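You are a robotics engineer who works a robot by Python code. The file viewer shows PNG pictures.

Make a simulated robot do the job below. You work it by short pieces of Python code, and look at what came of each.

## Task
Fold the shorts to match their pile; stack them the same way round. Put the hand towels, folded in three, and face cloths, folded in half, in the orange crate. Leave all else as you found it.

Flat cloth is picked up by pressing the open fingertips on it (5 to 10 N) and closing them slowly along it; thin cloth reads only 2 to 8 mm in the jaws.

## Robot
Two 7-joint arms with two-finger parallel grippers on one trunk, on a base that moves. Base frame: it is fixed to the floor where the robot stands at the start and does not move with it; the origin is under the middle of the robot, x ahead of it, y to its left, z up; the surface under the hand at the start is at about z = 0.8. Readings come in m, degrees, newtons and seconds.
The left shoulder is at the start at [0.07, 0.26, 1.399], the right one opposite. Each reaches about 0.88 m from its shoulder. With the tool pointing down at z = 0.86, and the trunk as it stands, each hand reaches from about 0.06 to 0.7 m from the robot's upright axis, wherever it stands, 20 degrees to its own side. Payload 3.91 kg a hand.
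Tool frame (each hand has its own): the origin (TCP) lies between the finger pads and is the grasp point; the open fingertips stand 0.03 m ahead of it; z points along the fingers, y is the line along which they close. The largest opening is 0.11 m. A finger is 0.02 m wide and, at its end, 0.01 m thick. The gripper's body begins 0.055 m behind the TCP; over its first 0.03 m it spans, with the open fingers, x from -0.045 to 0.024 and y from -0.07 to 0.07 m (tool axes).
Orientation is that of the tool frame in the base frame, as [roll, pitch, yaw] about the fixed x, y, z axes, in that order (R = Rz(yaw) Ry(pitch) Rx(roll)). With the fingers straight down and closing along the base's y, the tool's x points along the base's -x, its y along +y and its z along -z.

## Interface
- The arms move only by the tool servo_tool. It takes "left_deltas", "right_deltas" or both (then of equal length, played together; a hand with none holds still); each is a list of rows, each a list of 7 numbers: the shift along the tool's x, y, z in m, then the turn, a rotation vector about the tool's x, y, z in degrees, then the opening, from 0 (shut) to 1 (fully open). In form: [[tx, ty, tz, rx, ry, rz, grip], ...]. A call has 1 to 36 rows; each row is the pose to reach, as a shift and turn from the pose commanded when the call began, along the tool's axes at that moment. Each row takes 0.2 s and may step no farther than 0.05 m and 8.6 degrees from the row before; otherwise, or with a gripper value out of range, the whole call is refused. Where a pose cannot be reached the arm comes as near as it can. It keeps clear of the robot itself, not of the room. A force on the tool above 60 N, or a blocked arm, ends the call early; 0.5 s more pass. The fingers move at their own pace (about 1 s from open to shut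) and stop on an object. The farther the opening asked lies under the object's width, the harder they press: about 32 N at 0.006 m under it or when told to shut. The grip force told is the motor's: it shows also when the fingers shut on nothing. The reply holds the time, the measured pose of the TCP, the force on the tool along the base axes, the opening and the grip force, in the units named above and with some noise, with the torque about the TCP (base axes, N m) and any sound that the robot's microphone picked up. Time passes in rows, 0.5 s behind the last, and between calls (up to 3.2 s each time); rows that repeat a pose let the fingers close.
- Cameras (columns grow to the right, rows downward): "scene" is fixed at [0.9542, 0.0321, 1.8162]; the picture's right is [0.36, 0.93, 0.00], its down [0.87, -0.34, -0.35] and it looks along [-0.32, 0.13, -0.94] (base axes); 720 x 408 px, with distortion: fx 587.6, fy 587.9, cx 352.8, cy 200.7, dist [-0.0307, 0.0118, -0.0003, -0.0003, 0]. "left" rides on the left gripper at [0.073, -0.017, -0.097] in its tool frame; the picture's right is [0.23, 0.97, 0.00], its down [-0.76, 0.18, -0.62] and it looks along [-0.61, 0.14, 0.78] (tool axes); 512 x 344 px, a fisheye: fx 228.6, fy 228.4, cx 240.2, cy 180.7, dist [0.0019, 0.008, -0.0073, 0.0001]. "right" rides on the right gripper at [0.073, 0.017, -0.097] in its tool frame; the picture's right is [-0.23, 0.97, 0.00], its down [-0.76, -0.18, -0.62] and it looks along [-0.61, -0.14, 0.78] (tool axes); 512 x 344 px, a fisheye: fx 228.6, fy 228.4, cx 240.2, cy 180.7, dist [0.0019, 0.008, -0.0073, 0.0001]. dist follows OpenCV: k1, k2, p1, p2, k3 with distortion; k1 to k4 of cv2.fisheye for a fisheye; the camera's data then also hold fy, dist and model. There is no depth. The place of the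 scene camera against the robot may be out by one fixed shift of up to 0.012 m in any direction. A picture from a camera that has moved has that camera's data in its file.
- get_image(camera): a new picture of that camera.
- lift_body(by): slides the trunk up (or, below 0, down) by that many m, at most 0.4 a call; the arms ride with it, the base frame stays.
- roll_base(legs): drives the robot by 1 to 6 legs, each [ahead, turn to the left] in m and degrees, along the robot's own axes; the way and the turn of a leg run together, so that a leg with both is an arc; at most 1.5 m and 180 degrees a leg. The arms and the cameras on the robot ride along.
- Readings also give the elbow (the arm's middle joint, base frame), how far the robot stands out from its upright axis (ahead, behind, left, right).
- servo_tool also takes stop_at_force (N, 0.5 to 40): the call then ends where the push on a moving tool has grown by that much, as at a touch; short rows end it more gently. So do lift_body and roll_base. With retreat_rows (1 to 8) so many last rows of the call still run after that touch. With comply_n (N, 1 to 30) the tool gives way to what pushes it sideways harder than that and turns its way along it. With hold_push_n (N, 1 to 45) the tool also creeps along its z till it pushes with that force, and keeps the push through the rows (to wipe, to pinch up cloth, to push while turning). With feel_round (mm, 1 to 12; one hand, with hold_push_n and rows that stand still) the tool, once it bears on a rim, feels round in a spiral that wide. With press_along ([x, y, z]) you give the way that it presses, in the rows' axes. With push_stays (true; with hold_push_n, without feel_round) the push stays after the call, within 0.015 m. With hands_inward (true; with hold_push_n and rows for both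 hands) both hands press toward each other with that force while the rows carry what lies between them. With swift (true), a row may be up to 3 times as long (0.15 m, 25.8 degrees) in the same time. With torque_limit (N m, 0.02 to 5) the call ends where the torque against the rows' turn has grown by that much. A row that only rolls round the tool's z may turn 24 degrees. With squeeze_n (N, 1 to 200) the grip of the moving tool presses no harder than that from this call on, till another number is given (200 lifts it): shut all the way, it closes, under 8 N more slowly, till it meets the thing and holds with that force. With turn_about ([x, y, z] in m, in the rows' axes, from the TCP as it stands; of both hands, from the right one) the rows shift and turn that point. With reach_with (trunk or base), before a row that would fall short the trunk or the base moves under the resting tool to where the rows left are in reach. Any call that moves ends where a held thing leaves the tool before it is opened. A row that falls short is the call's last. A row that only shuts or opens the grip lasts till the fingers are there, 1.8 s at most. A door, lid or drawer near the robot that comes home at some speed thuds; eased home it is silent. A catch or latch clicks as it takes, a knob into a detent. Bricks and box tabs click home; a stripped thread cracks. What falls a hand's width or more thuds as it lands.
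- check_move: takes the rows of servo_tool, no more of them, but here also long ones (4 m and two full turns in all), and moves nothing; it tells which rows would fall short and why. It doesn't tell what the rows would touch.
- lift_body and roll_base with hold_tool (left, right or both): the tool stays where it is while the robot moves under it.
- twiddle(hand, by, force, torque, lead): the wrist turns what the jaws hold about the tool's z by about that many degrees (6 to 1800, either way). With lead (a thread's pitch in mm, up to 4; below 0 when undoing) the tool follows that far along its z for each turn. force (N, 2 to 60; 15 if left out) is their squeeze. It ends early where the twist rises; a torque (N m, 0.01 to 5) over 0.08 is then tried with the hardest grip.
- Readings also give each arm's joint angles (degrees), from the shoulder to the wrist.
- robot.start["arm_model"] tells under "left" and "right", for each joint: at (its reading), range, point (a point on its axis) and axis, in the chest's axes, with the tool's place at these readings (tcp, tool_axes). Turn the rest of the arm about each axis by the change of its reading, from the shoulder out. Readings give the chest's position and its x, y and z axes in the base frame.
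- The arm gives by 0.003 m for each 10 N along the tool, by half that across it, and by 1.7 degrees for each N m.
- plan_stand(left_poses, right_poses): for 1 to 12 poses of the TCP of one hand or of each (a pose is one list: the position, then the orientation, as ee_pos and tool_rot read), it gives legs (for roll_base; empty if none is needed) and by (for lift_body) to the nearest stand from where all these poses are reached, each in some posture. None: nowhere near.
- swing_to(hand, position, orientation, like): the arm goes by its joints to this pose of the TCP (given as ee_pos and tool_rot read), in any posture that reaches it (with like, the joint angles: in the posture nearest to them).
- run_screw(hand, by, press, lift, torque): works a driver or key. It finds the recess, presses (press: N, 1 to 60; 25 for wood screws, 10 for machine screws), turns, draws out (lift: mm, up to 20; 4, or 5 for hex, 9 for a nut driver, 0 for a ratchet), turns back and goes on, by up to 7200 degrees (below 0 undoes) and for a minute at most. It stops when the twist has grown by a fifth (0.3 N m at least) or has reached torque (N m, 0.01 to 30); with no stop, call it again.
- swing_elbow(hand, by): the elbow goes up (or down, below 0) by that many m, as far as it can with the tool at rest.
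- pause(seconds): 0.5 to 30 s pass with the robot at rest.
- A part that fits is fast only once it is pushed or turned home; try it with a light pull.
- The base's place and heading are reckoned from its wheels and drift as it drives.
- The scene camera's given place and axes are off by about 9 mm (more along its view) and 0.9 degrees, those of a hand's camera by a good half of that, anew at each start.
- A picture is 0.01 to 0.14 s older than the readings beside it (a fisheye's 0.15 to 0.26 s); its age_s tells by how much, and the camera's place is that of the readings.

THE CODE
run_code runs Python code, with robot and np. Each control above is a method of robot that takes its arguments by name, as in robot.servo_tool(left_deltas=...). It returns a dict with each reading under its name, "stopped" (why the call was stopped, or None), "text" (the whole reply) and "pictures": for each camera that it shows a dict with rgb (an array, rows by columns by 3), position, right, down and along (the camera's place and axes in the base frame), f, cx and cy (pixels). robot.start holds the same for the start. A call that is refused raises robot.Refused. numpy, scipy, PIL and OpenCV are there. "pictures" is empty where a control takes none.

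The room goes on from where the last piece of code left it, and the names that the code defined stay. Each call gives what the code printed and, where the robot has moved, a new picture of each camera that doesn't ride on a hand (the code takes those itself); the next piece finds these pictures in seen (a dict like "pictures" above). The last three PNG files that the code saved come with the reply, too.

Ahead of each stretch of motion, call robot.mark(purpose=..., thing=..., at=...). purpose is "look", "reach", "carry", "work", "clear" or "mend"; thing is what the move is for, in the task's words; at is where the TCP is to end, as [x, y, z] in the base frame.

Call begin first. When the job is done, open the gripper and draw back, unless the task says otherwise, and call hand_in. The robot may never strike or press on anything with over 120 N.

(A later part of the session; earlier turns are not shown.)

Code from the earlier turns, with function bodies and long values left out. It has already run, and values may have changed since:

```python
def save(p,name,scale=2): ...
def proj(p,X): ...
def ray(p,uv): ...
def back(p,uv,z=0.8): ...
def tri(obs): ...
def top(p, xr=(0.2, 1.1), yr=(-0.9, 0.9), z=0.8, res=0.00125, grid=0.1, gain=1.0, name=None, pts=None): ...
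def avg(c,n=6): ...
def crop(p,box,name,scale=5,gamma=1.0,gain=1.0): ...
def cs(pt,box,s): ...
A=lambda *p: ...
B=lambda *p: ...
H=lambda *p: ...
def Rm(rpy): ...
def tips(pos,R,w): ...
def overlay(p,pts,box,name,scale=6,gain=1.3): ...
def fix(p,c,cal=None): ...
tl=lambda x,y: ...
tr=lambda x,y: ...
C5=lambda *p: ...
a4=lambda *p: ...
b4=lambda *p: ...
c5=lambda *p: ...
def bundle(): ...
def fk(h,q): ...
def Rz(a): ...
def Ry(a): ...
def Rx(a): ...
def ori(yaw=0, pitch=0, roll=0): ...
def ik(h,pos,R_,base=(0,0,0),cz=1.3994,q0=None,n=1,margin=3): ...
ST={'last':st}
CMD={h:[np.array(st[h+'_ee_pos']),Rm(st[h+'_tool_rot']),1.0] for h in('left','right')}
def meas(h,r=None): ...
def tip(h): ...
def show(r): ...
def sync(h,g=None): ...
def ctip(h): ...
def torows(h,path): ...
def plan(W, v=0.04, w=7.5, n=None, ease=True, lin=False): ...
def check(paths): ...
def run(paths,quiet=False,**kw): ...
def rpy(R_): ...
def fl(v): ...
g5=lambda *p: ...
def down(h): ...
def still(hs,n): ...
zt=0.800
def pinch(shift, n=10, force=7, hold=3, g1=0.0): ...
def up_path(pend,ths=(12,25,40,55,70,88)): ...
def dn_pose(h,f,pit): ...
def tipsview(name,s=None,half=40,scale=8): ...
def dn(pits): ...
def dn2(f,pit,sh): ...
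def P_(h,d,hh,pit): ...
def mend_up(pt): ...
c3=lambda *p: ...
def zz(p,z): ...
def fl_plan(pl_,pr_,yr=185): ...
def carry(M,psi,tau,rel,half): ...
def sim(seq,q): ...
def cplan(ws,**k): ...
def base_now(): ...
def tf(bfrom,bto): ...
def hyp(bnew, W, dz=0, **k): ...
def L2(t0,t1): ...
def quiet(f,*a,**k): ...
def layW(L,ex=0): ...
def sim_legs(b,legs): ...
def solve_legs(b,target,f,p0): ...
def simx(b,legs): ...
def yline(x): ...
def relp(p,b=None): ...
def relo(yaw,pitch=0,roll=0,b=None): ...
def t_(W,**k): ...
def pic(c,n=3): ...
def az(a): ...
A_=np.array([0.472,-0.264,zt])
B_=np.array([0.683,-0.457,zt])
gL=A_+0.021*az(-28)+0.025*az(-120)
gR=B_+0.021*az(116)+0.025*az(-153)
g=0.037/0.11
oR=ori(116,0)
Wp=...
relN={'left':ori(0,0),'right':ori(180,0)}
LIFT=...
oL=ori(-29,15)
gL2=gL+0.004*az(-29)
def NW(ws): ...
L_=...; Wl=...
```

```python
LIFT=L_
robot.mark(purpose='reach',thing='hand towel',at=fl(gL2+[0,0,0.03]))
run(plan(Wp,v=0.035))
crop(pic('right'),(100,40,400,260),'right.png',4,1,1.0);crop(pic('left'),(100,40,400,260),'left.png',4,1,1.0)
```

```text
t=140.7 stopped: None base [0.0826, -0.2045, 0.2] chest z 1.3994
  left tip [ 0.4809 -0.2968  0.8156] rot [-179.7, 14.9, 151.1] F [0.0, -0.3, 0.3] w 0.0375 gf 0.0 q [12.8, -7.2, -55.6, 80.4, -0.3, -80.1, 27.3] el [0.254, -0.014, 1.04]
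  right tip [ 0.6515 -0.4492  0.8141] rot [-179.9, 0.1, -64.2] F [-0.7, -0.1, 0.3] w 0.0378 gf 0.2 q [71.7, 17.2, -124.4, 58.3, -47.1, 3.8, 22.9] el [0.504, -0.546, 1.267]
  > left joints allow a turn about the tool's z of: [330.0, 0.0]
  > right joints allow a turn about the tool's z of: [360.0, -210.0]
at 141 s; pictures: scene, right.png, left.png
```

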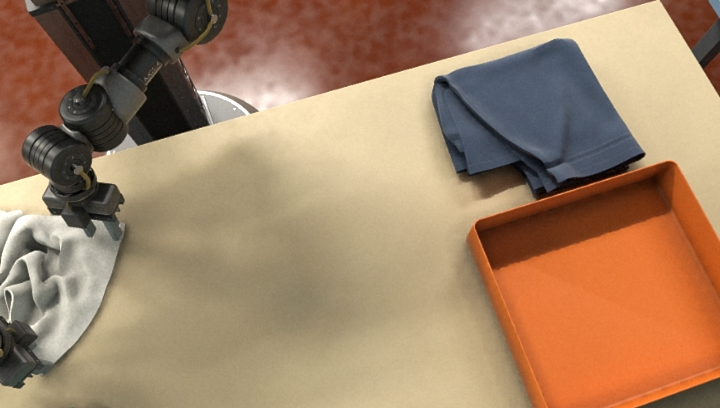

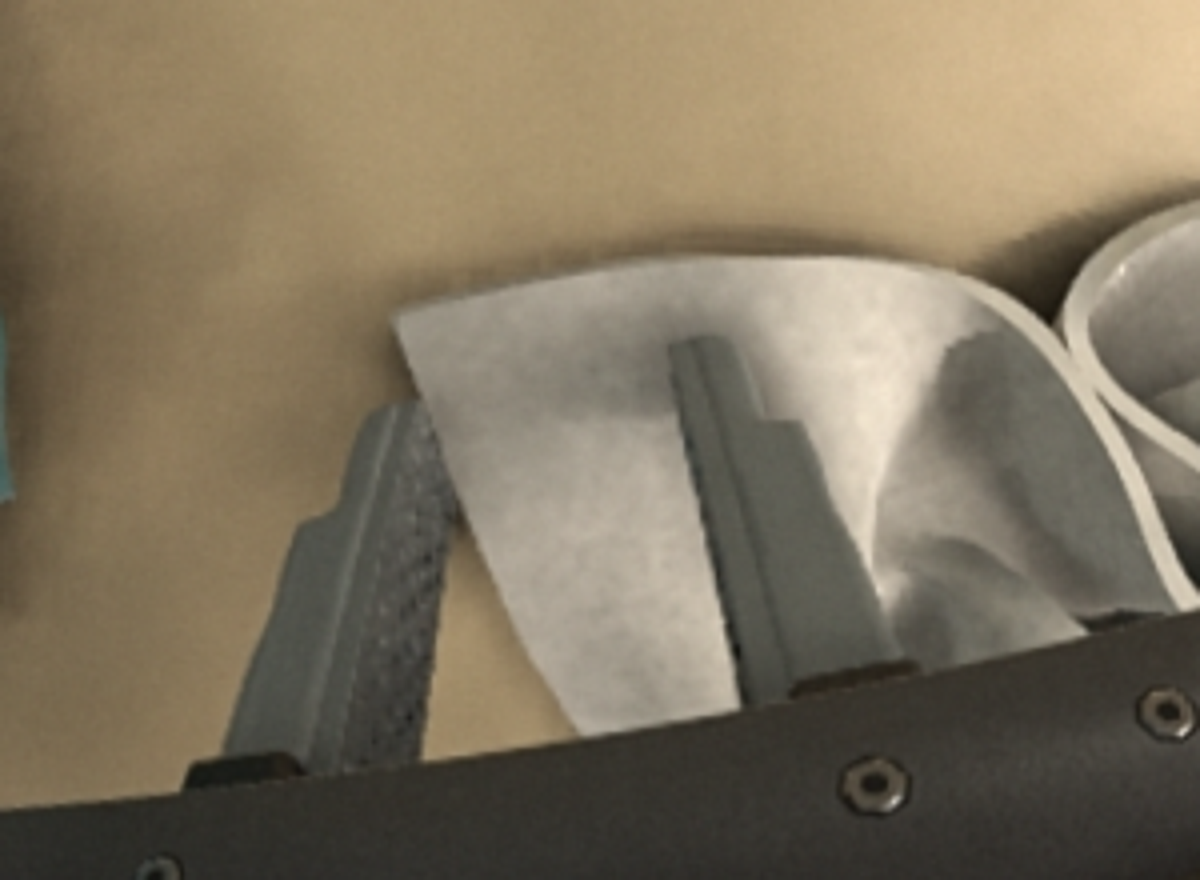

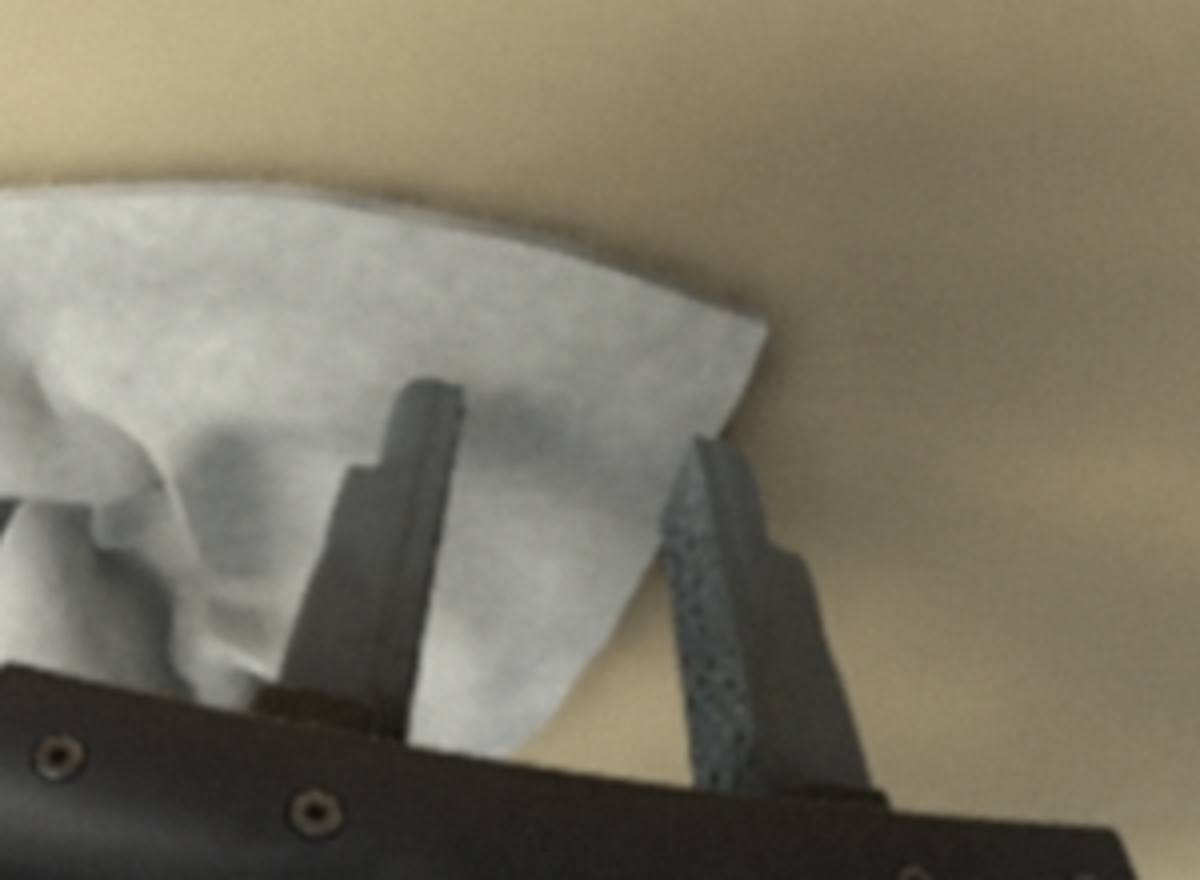

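```python
def pinch(shift,n=8,force=7,pre=6,hold=2):
    paths={}
    for h,s in shift.items():
        t0=ctip(h);R_=CMD[h][1];ga=CMD[h][2]; y=R_[:,1].copy(); y[2]=0
        paths[h]=[(t0,R_,ga)]*pre+[(t0+y*s*k/n,R_,ga*(1-k/n)) for k in range(1,n+1)]; paths[h]+=[paths[h][-1]]*hold
    hs=list(shift); d=np.mean([down(h) for h in hs],0)
    return run(paths,hold_push_n=force,press_along=fl(d/np.linalg.norm(d)))
pinch({'left':-0.008,'right':0.008},pre=8)
crop(pic('right'),(100,40,400,260),'right.png',4,1,1.0);crop(pic('left'),(100,40,400,260),'left.png',4,1,1.0)
```

```text
t=145.2 stopped: None base [0.0826, -0.2045, 0.2] chest z 1.3994
  left tip [ 0.4788 -0.3052  0.806 ] rot [-179.9, 15.1, 150.7] F [0.4, 0.7, 6.0] w 0.0043 gf 32.1 q [13.4, -8.1, -57.2, 77.2, 0.5, -77.8, 27.8] el [0.256, -0.02, 1.042]
  right tip [ 0.646  -0.4531  0.8036] rot [-179.9, -0.2, -64.0] F [0.9, 0.9, 8.8] w 0.003 gf 31.9 q [70.4, 17.3, -124.5, 57.6, -46.1, 3.2, 22.1] el [0.501, -0.547, 1.259]
  > left joints allow a turn about the tool's z of: [320.0, 0.0]
  > right joints allow a turn about the tool's z of: [360.0, -210.0]
at 145 s; pictures: scene, right.png, left.png
```

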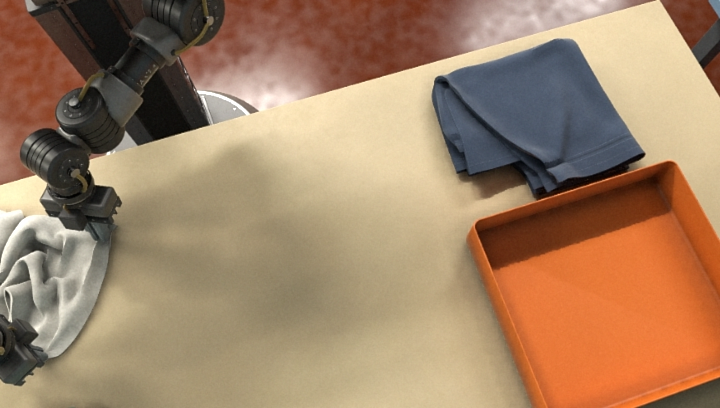

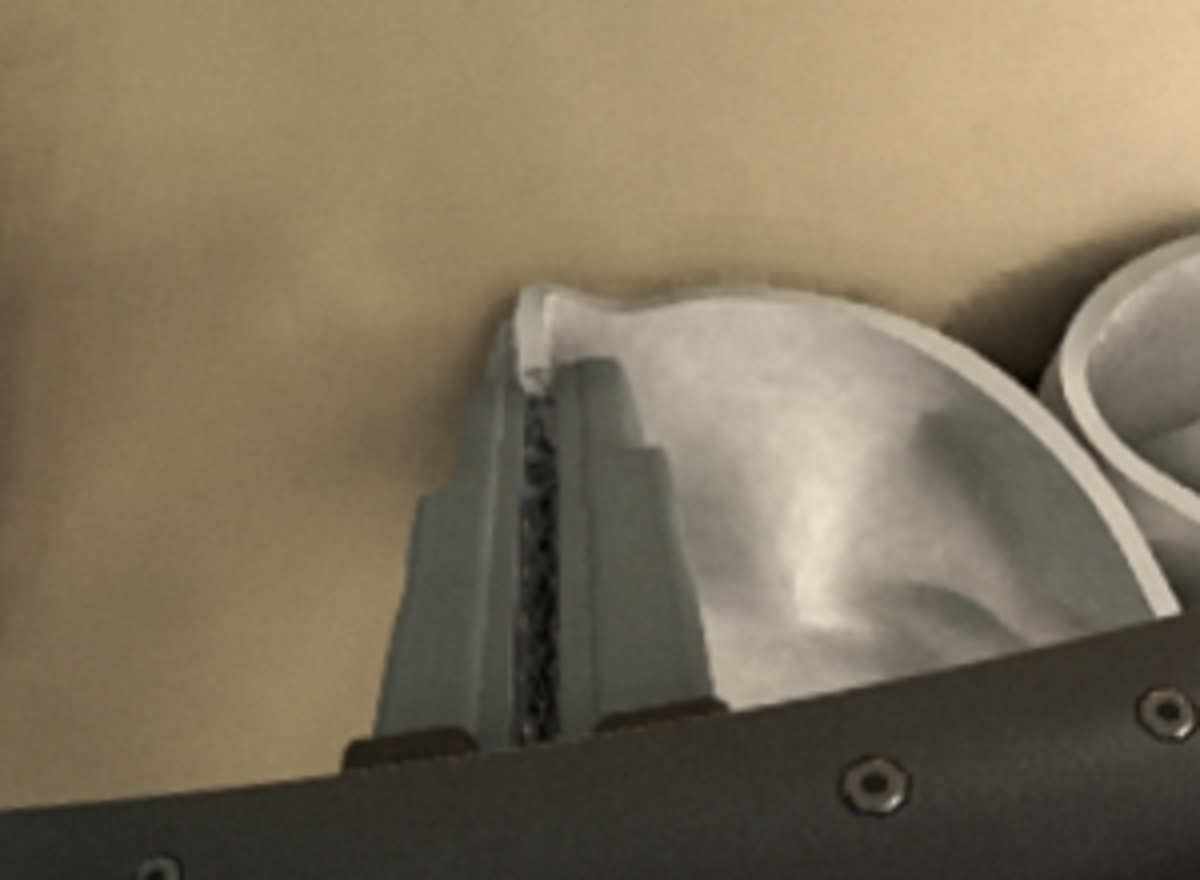

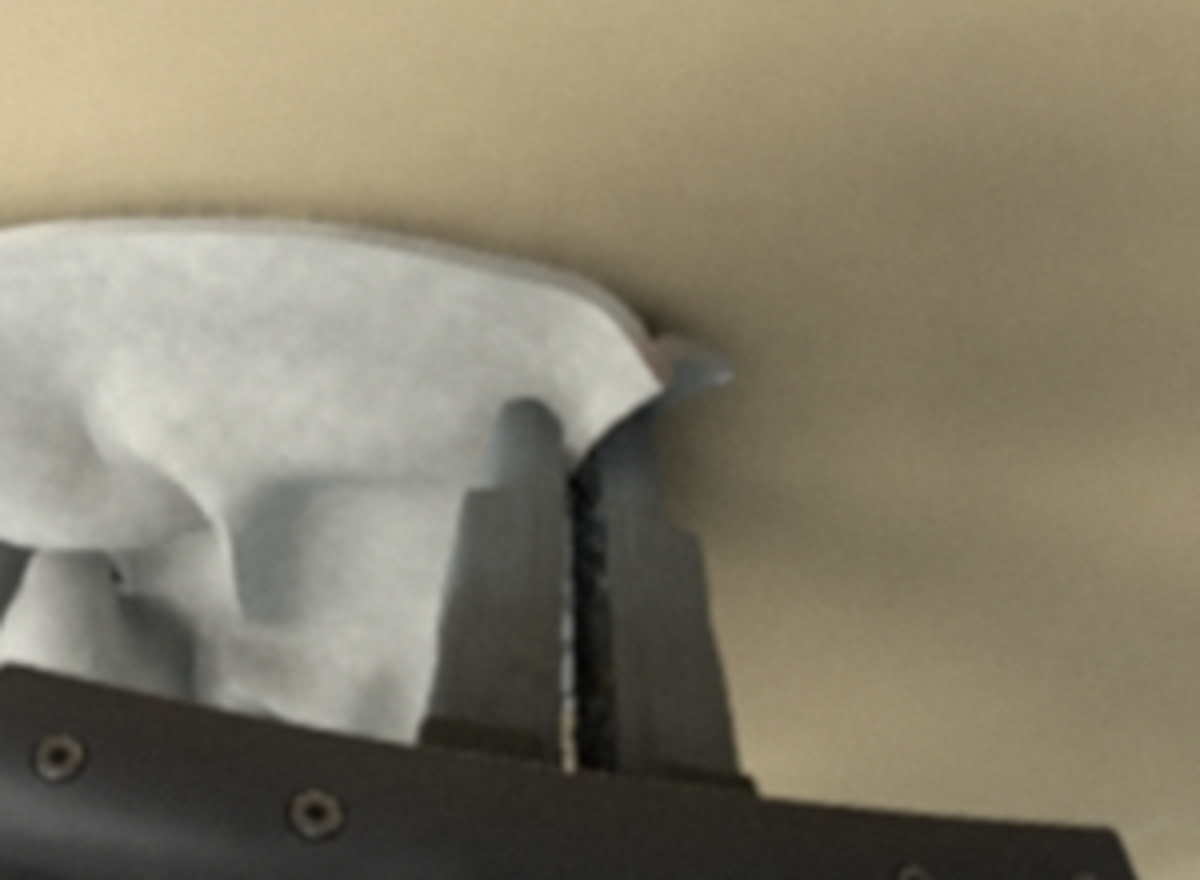

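```python
LIFT=[([0.575,-0.35,0.87],-48,3,0.118,15),([0.64,-0.21,1.0],-72,25,0.124,10),([0.70,-0.17,1.15],-88,50,0.126,4),([0.74,-0.17,1.34],-90,68,0.126,0)]
pa=plan(NW(LIFT),v=0.035); r=check(pa)
if 'every row' in r['text']:
    robot.mark(purpose='work',thing='hand towel',at=[0.72,-0.17,1.35])
    run(pa)
    save(pic('right'),'right.png',2); save(pic('left'),'left.png',2); save(pic('scene'),'a.png',2)
```

```text
23 rows: every row is in reach
t=150.2 stopped: None base [0.0826, -0.2045, 0.2] chest z 1.3989
  left tip [ 0.7387 -0.0442  1.3368] rot [112.3, -0.1, 89.9] F [-0.5, -6.2, -0.4] w 0.0043 gf 32.0 q [44.2, -1.0, -11.5, 120.9, -32.5, -99.4, -48.0] el [0.439, 0.047, 1.149]
  right tip [ 0.7391 -0.2957  1.3369] rot [-112.1, 0.6, -89.3] F [-0.3, 5.8, -0.9] w 0.0028 gf 32.0 q [125.5, 7.5, -120.4, 115.4, -72.4, -43.6, 110.3] el [0.476, -0.482, 1.606]
  > left joints allow a turn about the tool's z of: [130.0, -240.0]
  > right joints allow a turn about the tool's z of: [60.0, -290.0]
at 151 s; pictures: scene, right.png, left.png, a.png
```

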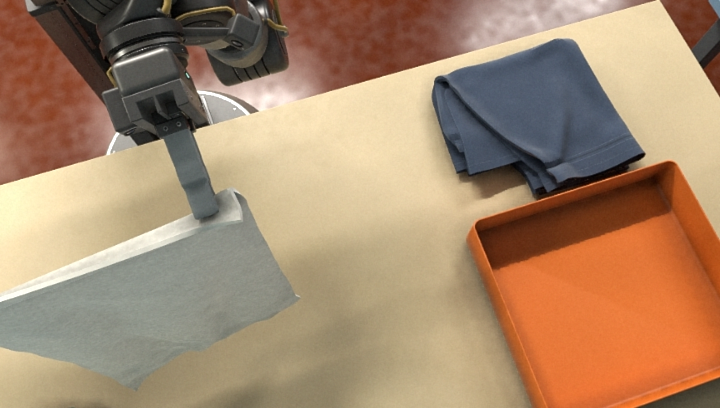

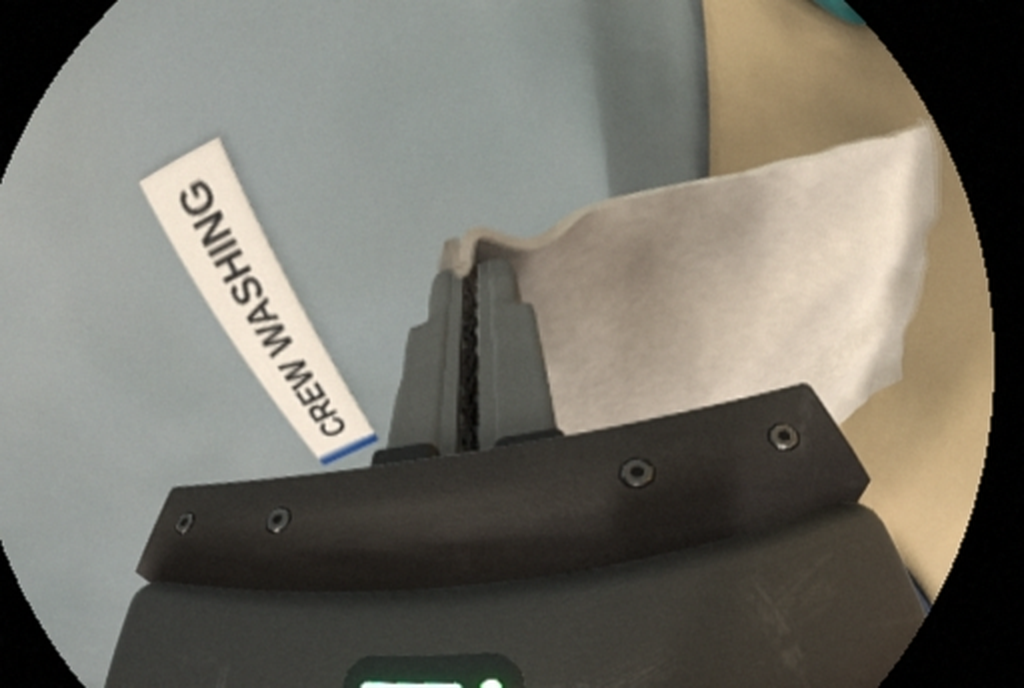

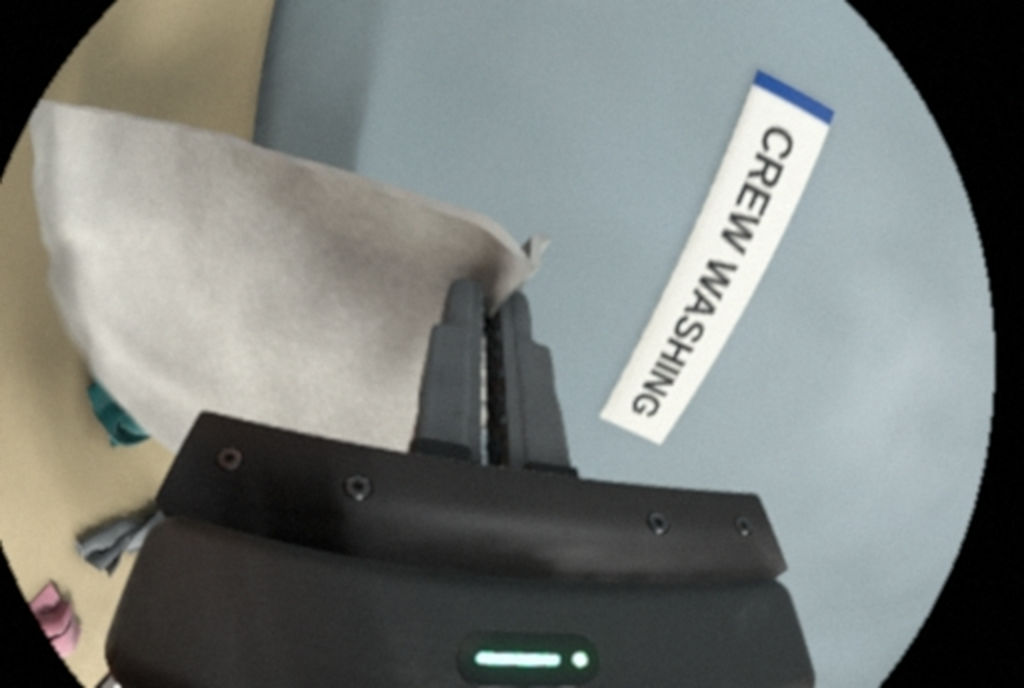

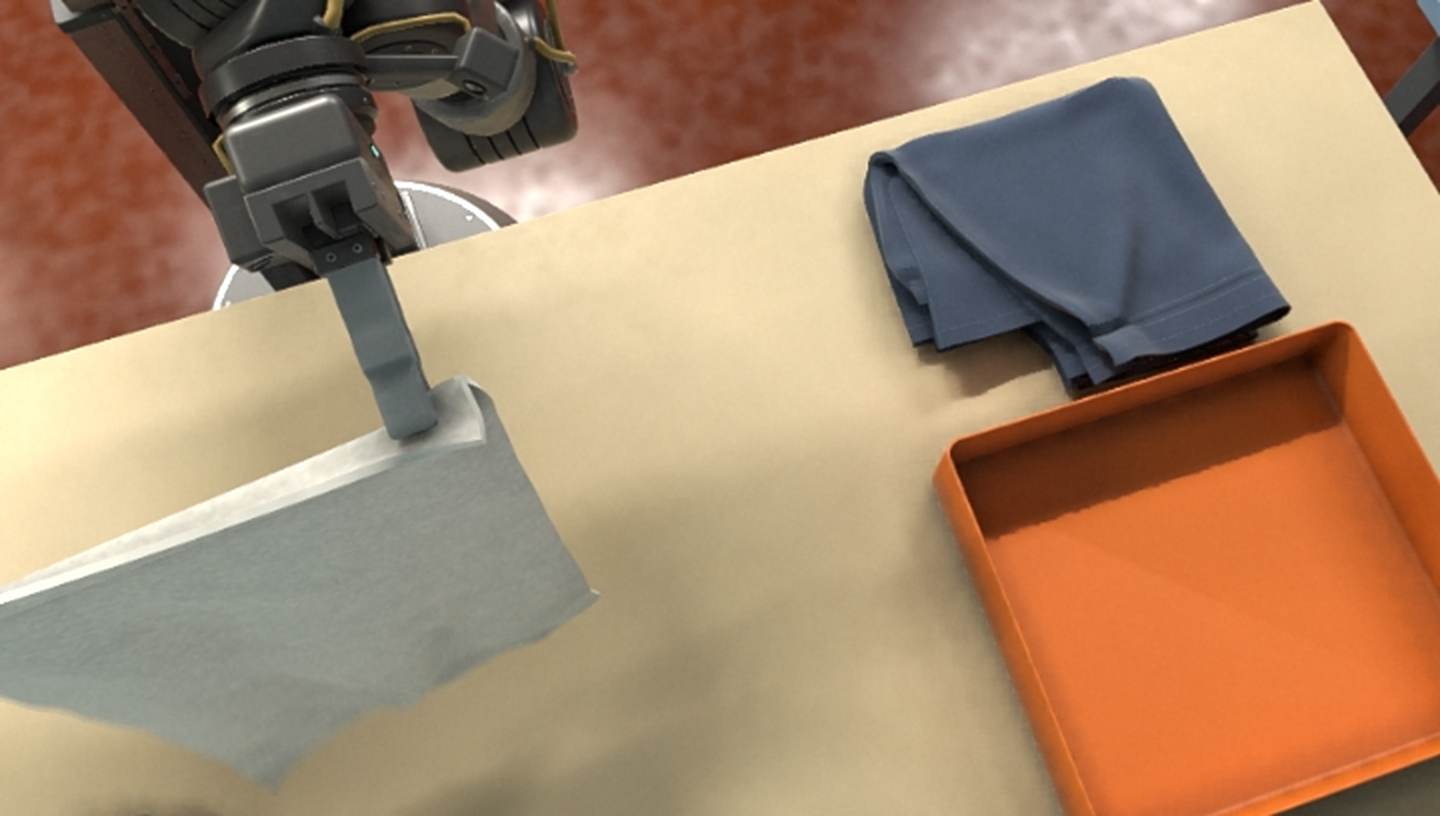

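```python
s=pic('scene',6);pr=pic('right',6);pl=pic('left',6)
print(tri([(s,H(598,595)),(pl,H(42,100))])); print(tri([(s,H(275,790)),(pr,H(925,124))]))
def TW(ws): return NW([([x,y,z],-90,ta,0.123,0) for x,y,z,ta in ws])
print(hyp((-0.2,-0.2045,0),TW([(0.455,-0.13,1.32,68),(0.52,-0.13,1.27,62),(0.55,-0.13,1.2,55)]),v=0.035)['text'])
```

```text
(array([ 0.74201587, -0.00520423,  0.92728605]), [array([-0.9,  0.2]), array([ 0. , -0.8])])
(array([ 0.77557358, -0.28812794,  0.85039604]), [array([ 3.1, -5.8]), array([-2.9, -4. ])])
8 rows: every row is in reach
every row is in reach
at 153 s; pictures: scene
```

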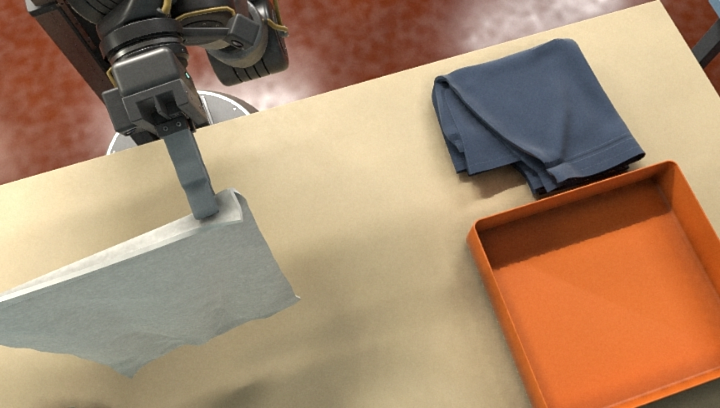

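```python
s=pic('scene',3);pr=pic('right',3);pl=pic('left',3)
crop(s,(0,180,330,408),'a.png',4,1,1.2);crop(pr,(280,20,512,240),'b.png',4,1,1.2);crop(pl,(0,20,232,240),'c.png',4,1,1.2)
```

```text
at 153 s; pictures: a.png, b.png, c.png
```

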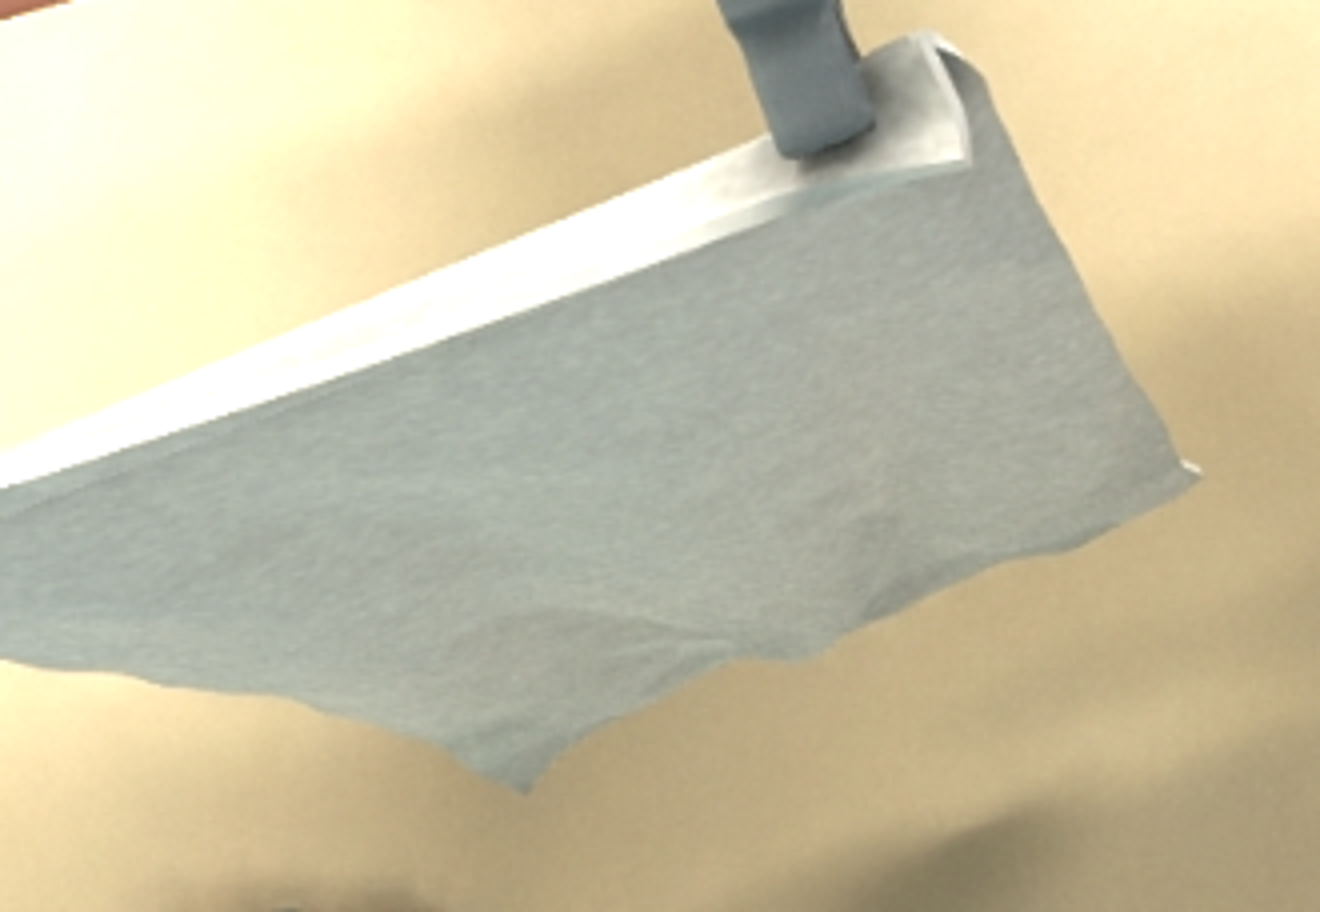

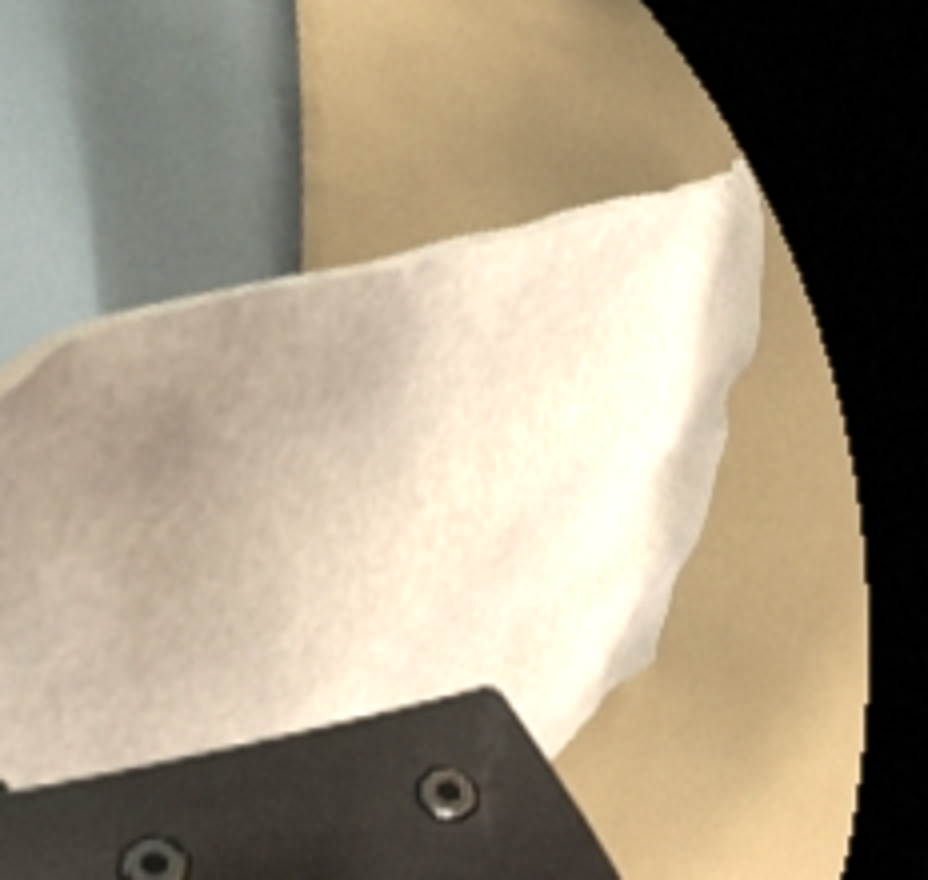

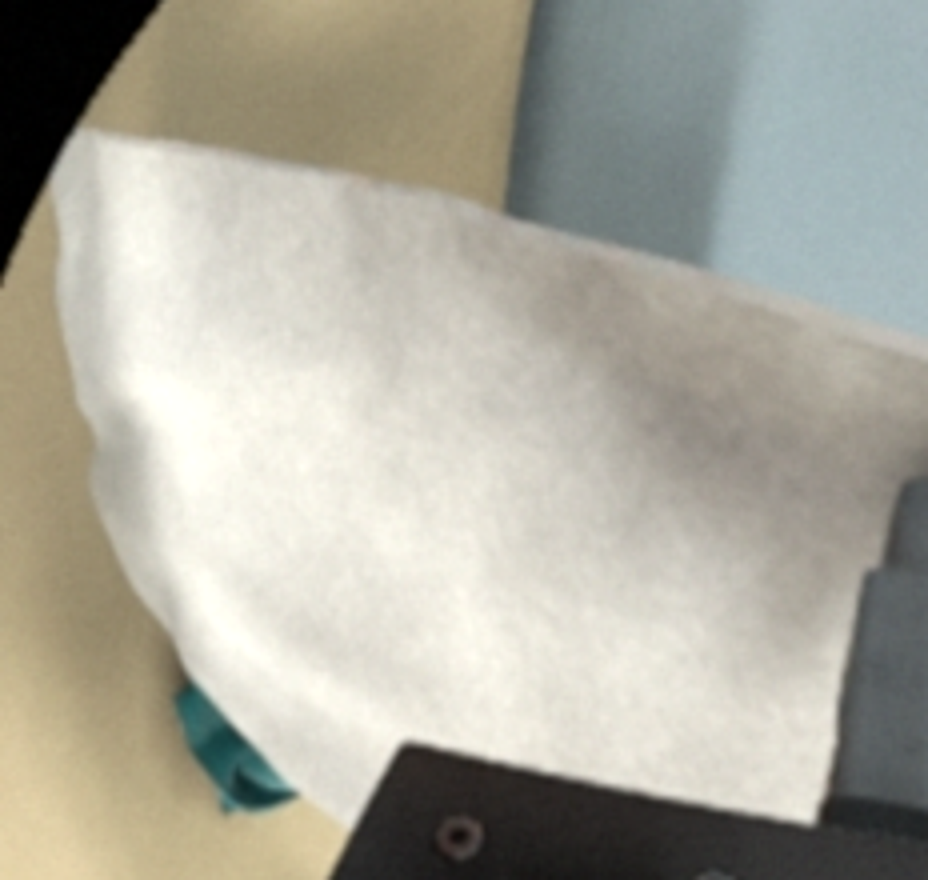

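```python
s=pic('scene'); save(s,'a.png',2)
l=pic('left'); r_=pic('right')
save(l,'b.png',2); save(r_,'c.png',2)
show(ST['last'])
print(ST['last']['text'])
```

```text
t=150.2 stopped: None base [0.0826, -0.2045, 0.2] chest z 1.3989
  left tip [ 0.7387 -0.0442  1.3368] rot [112.3, -0.1, 89.9] F [-0.5, -6.2, -0.4] w 0.0043 gf 32.0 q [44.2, -1.0, -11.5, 120.9, -32.5, -99.4, -48.0] el [0.439, 0.047, 1.149]
  right tip [ 0.7391 -0.2957  1.3369] rot [-112.1, 0.6, -89.3] F [-0.3, 5.8, -0.9] w 0.0028 gf 32.0 q [125.5, 7.5, -120.4, 115.4, -72.4, -43.6, 110.3] el [0.476, -0.482, 1.606]
  > left joints allow a turn about the tool's z of: [130.0, -240.0]
  > right joints allow a turn about the tool's z of: [60.0, -290.0]
clock: 150.2
left_ee_pos: [0.7109, -0.0442, 1.3482]
left_tool_rot: [112.3, -0.1, 89.9]
left_wrist_force: [-0.5, -6.2, -0.4]
left_moment: [-0.02, 0.12, -0.05]
left_grip_width: 0.0043
left_grip_force: 32.0
left_joint angles: [44.2, -1.0, -11.5, 120.9, -32.5, -99.4, -48.0]
left_elbow: [0.439, 0.047, 1.149]
right_ee_pos: [0.7113, -0.2962, 1.3482]
right_tool_rot: [-112.1, 0.6, -89.3]
right_wrist_force: [-0.3, 5.8, -0.9]
right_moment: [0.1, -0.02, 0.21]
right_grip_width: 0.0028
right_grip_force: 32.0
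right_joint angles: [125.5, 7.5, -120.4, 115.4, -72.4, -43.6, 110.3]
right_elbow: [0.476, -0.482, 1.606]
left joints allow a turn about the tool's z of: [130.0, -240.0]
right joints allow a turn about the tool's z of: [60.0, -290.0]
trunk travel left (down, up): [-0.909, 0.031]
robot x, y, heading: [0.0826, -0.2045, 0.2]
stands out: [0.66, 0.28, 0.32, 0.36]
chest position: [0.0859, -0.2025, 1.3989]
chest axes: [[1.0, 0.0088, 0.0], [-0.0088, 1.0, -0.0002], [0.0, 0.0002, 1.0]]
at 153 s; pictures: a.png, b.png, c.png
```

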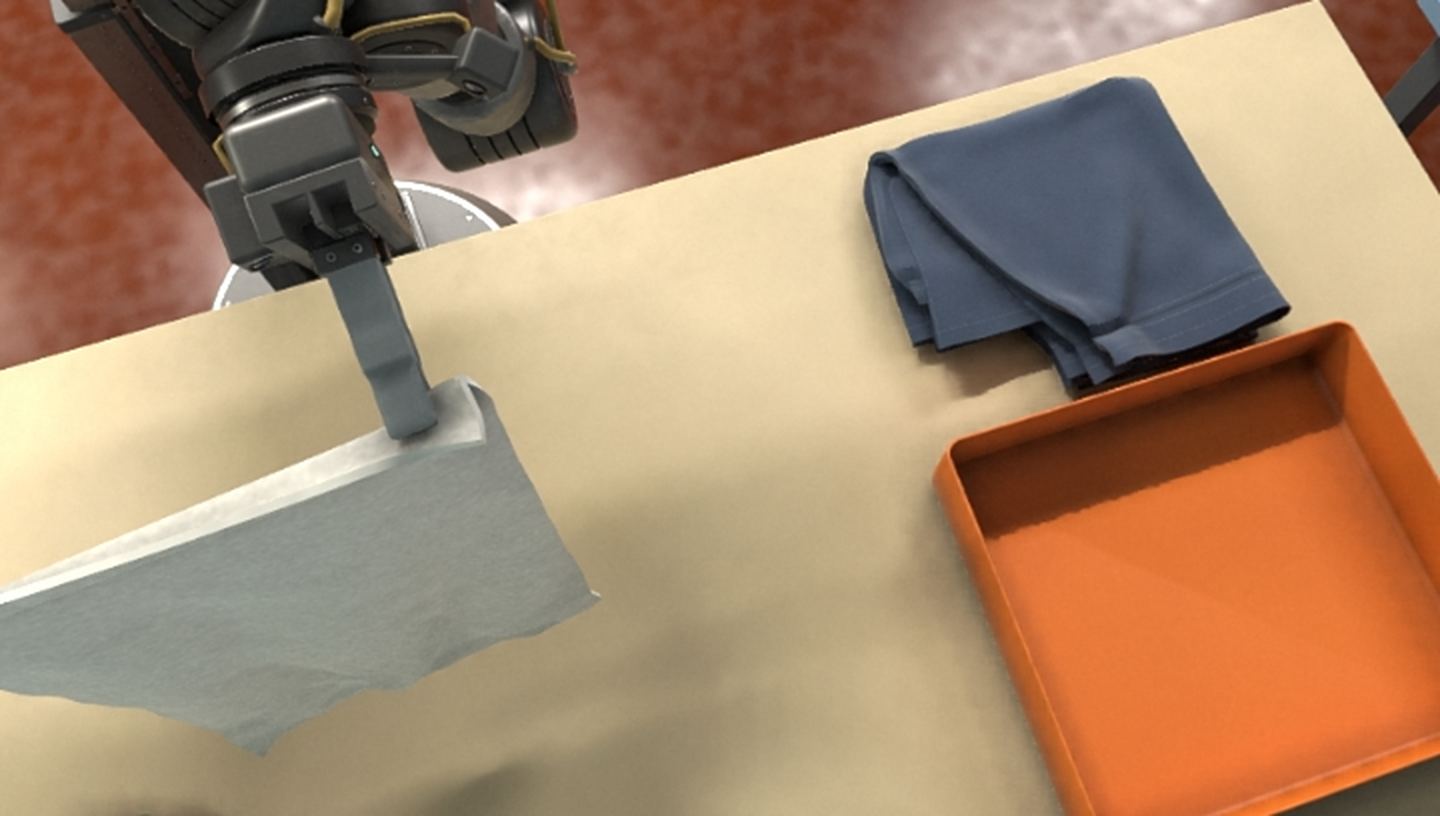

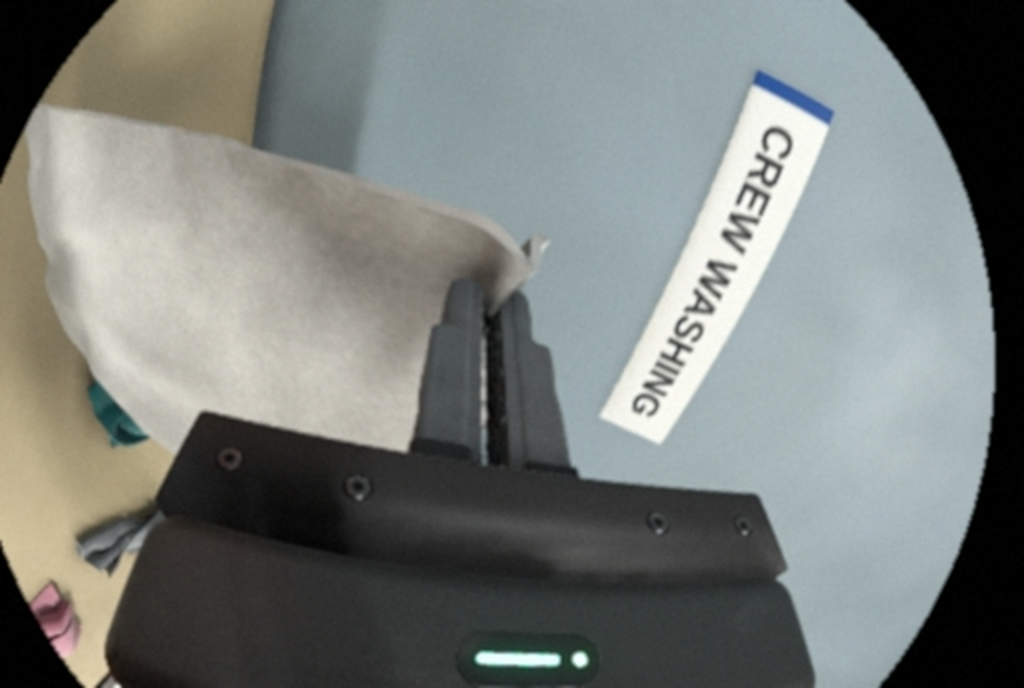

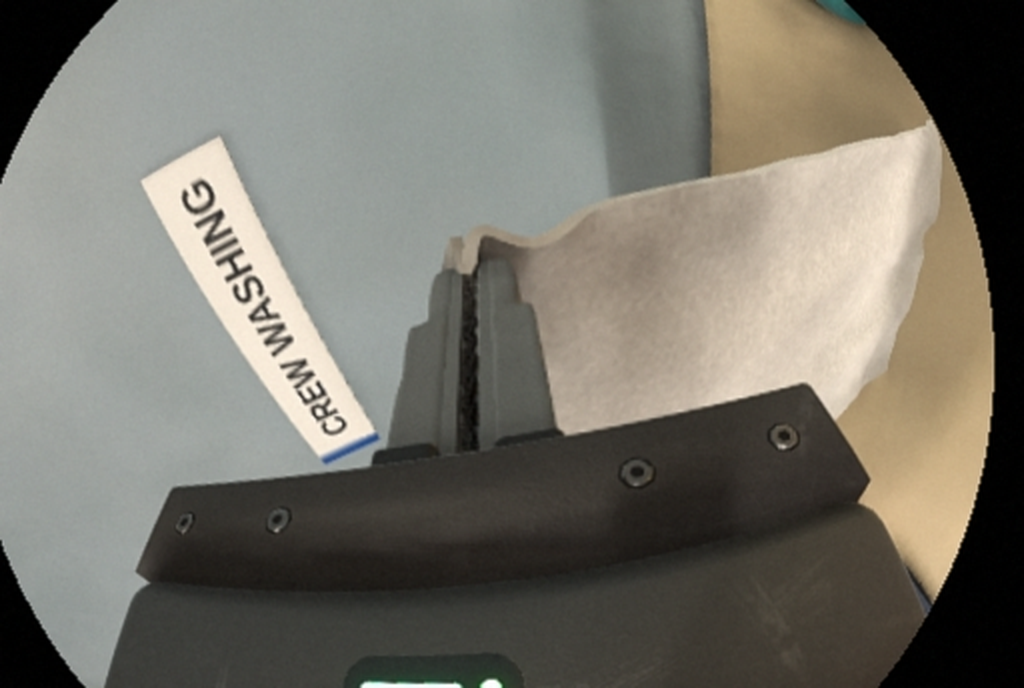

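```python
for bx in (-0.24,-0.27,-0.30):
    b=(bx,-0.2055,0.2)
    x0=0.739-(0.0826-bx)
    for ws in ([(0.29,-0.15,1.30,66),(0.27,-0.13,1.2,55),(0.29,-0.12,1.08,35),(0.34,-0.12,0.98,20)],
               [(0.28,-0.16,1.29,66),(0.26,-0.14,1.2,60),(0.29,-0.12,1.08,45),(0.34,-0.12,0.98,30)]):
        r=quiet(hyp,b,TW(ws)); print(bx,round(x0,3),' | '.join(l[:150] for l in r['text'].split('\n')))
```

```text
-0.24 0.416 left hand would fall short: row 4, 5, 6, 7 (row 4: joint 4, 6 at its end (1 is at the shoulder); short by 0.004 m and 0.0 degrees; another posture of  | right hand would fall short: row 4, 5, 6, 7 (row 4: the arm would meet the robot's body; short by 0.007 m and 0.0 degrees; another posture of the arm 
-0.24 0.416 left hand would fall short: row 4, 5, 6, 7, 8 (row 4: joint 4, 6 at its end (1 is at the shoulder); short by 0.006 m and 0.0 degrees; another posture  | right hand would fall short: row 4, 5, 6, 7, 8, 9 (row 4: the arm would meet the robot's body; short by 0.01 m and 0.0 degrees; another posture of the
-0.27 0.386 every row is in reach
-0.27 0.386 right hand would fall short: row 5, 6, 7 (row 5: the arm would meet the robot's body; short by 0.006 m and 0.0 degrees; another posture of the arm rea
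-0.3 0.356 every row is in reach
-0.3 0.356 every row is in reach
at 153 s; pictures: scene
```

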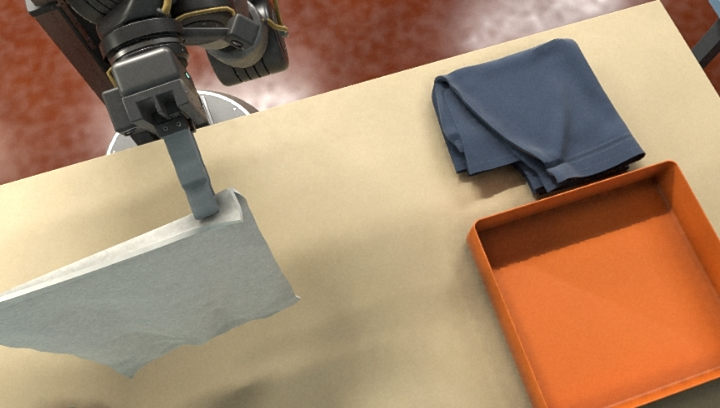

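```python
robot.mark(purpose='work',thing='hand towel',at=[0.30,-0.12,1.0])
r=robot.roll_base(legs=[[-0.365,0]]); show(r); sync('left'); sync('right')
s=pic('scene'); save(s,'a.png',2)
l=pic('left'); r_=pic('right')
save(l,'b.png',2); save(r_,'c.png',2)
```

```text
t=155.4 stopped: None base [-0.2902, -0.2053, 1.2] chest z 1.3988
  left tip [ 0.3663 -0.0406  1.3352] rot [112.4, -0.1, 90.7] F [0.4, -6.1, -0.2] w 0.0043 gf 31.9 q [44.3, -1.0, -11.6, 120.9, -32.5, -99.4, -47.9] el [0.063, 0.048, 1.149]
  right tip [ 0.37   -0.2922  1.3353] rot [-112.3, 0.7, -88.6] F [-0.3, 5.5, -0.9] w 0.0028 gf 32.1 q [125.5, 7.5, -120.4, 115.4, -72.4, -43.7, 110.2] el [0.105, -0.482, 1.606]
at 156 s; pictures: scene, a.png, b.png, c.png
```

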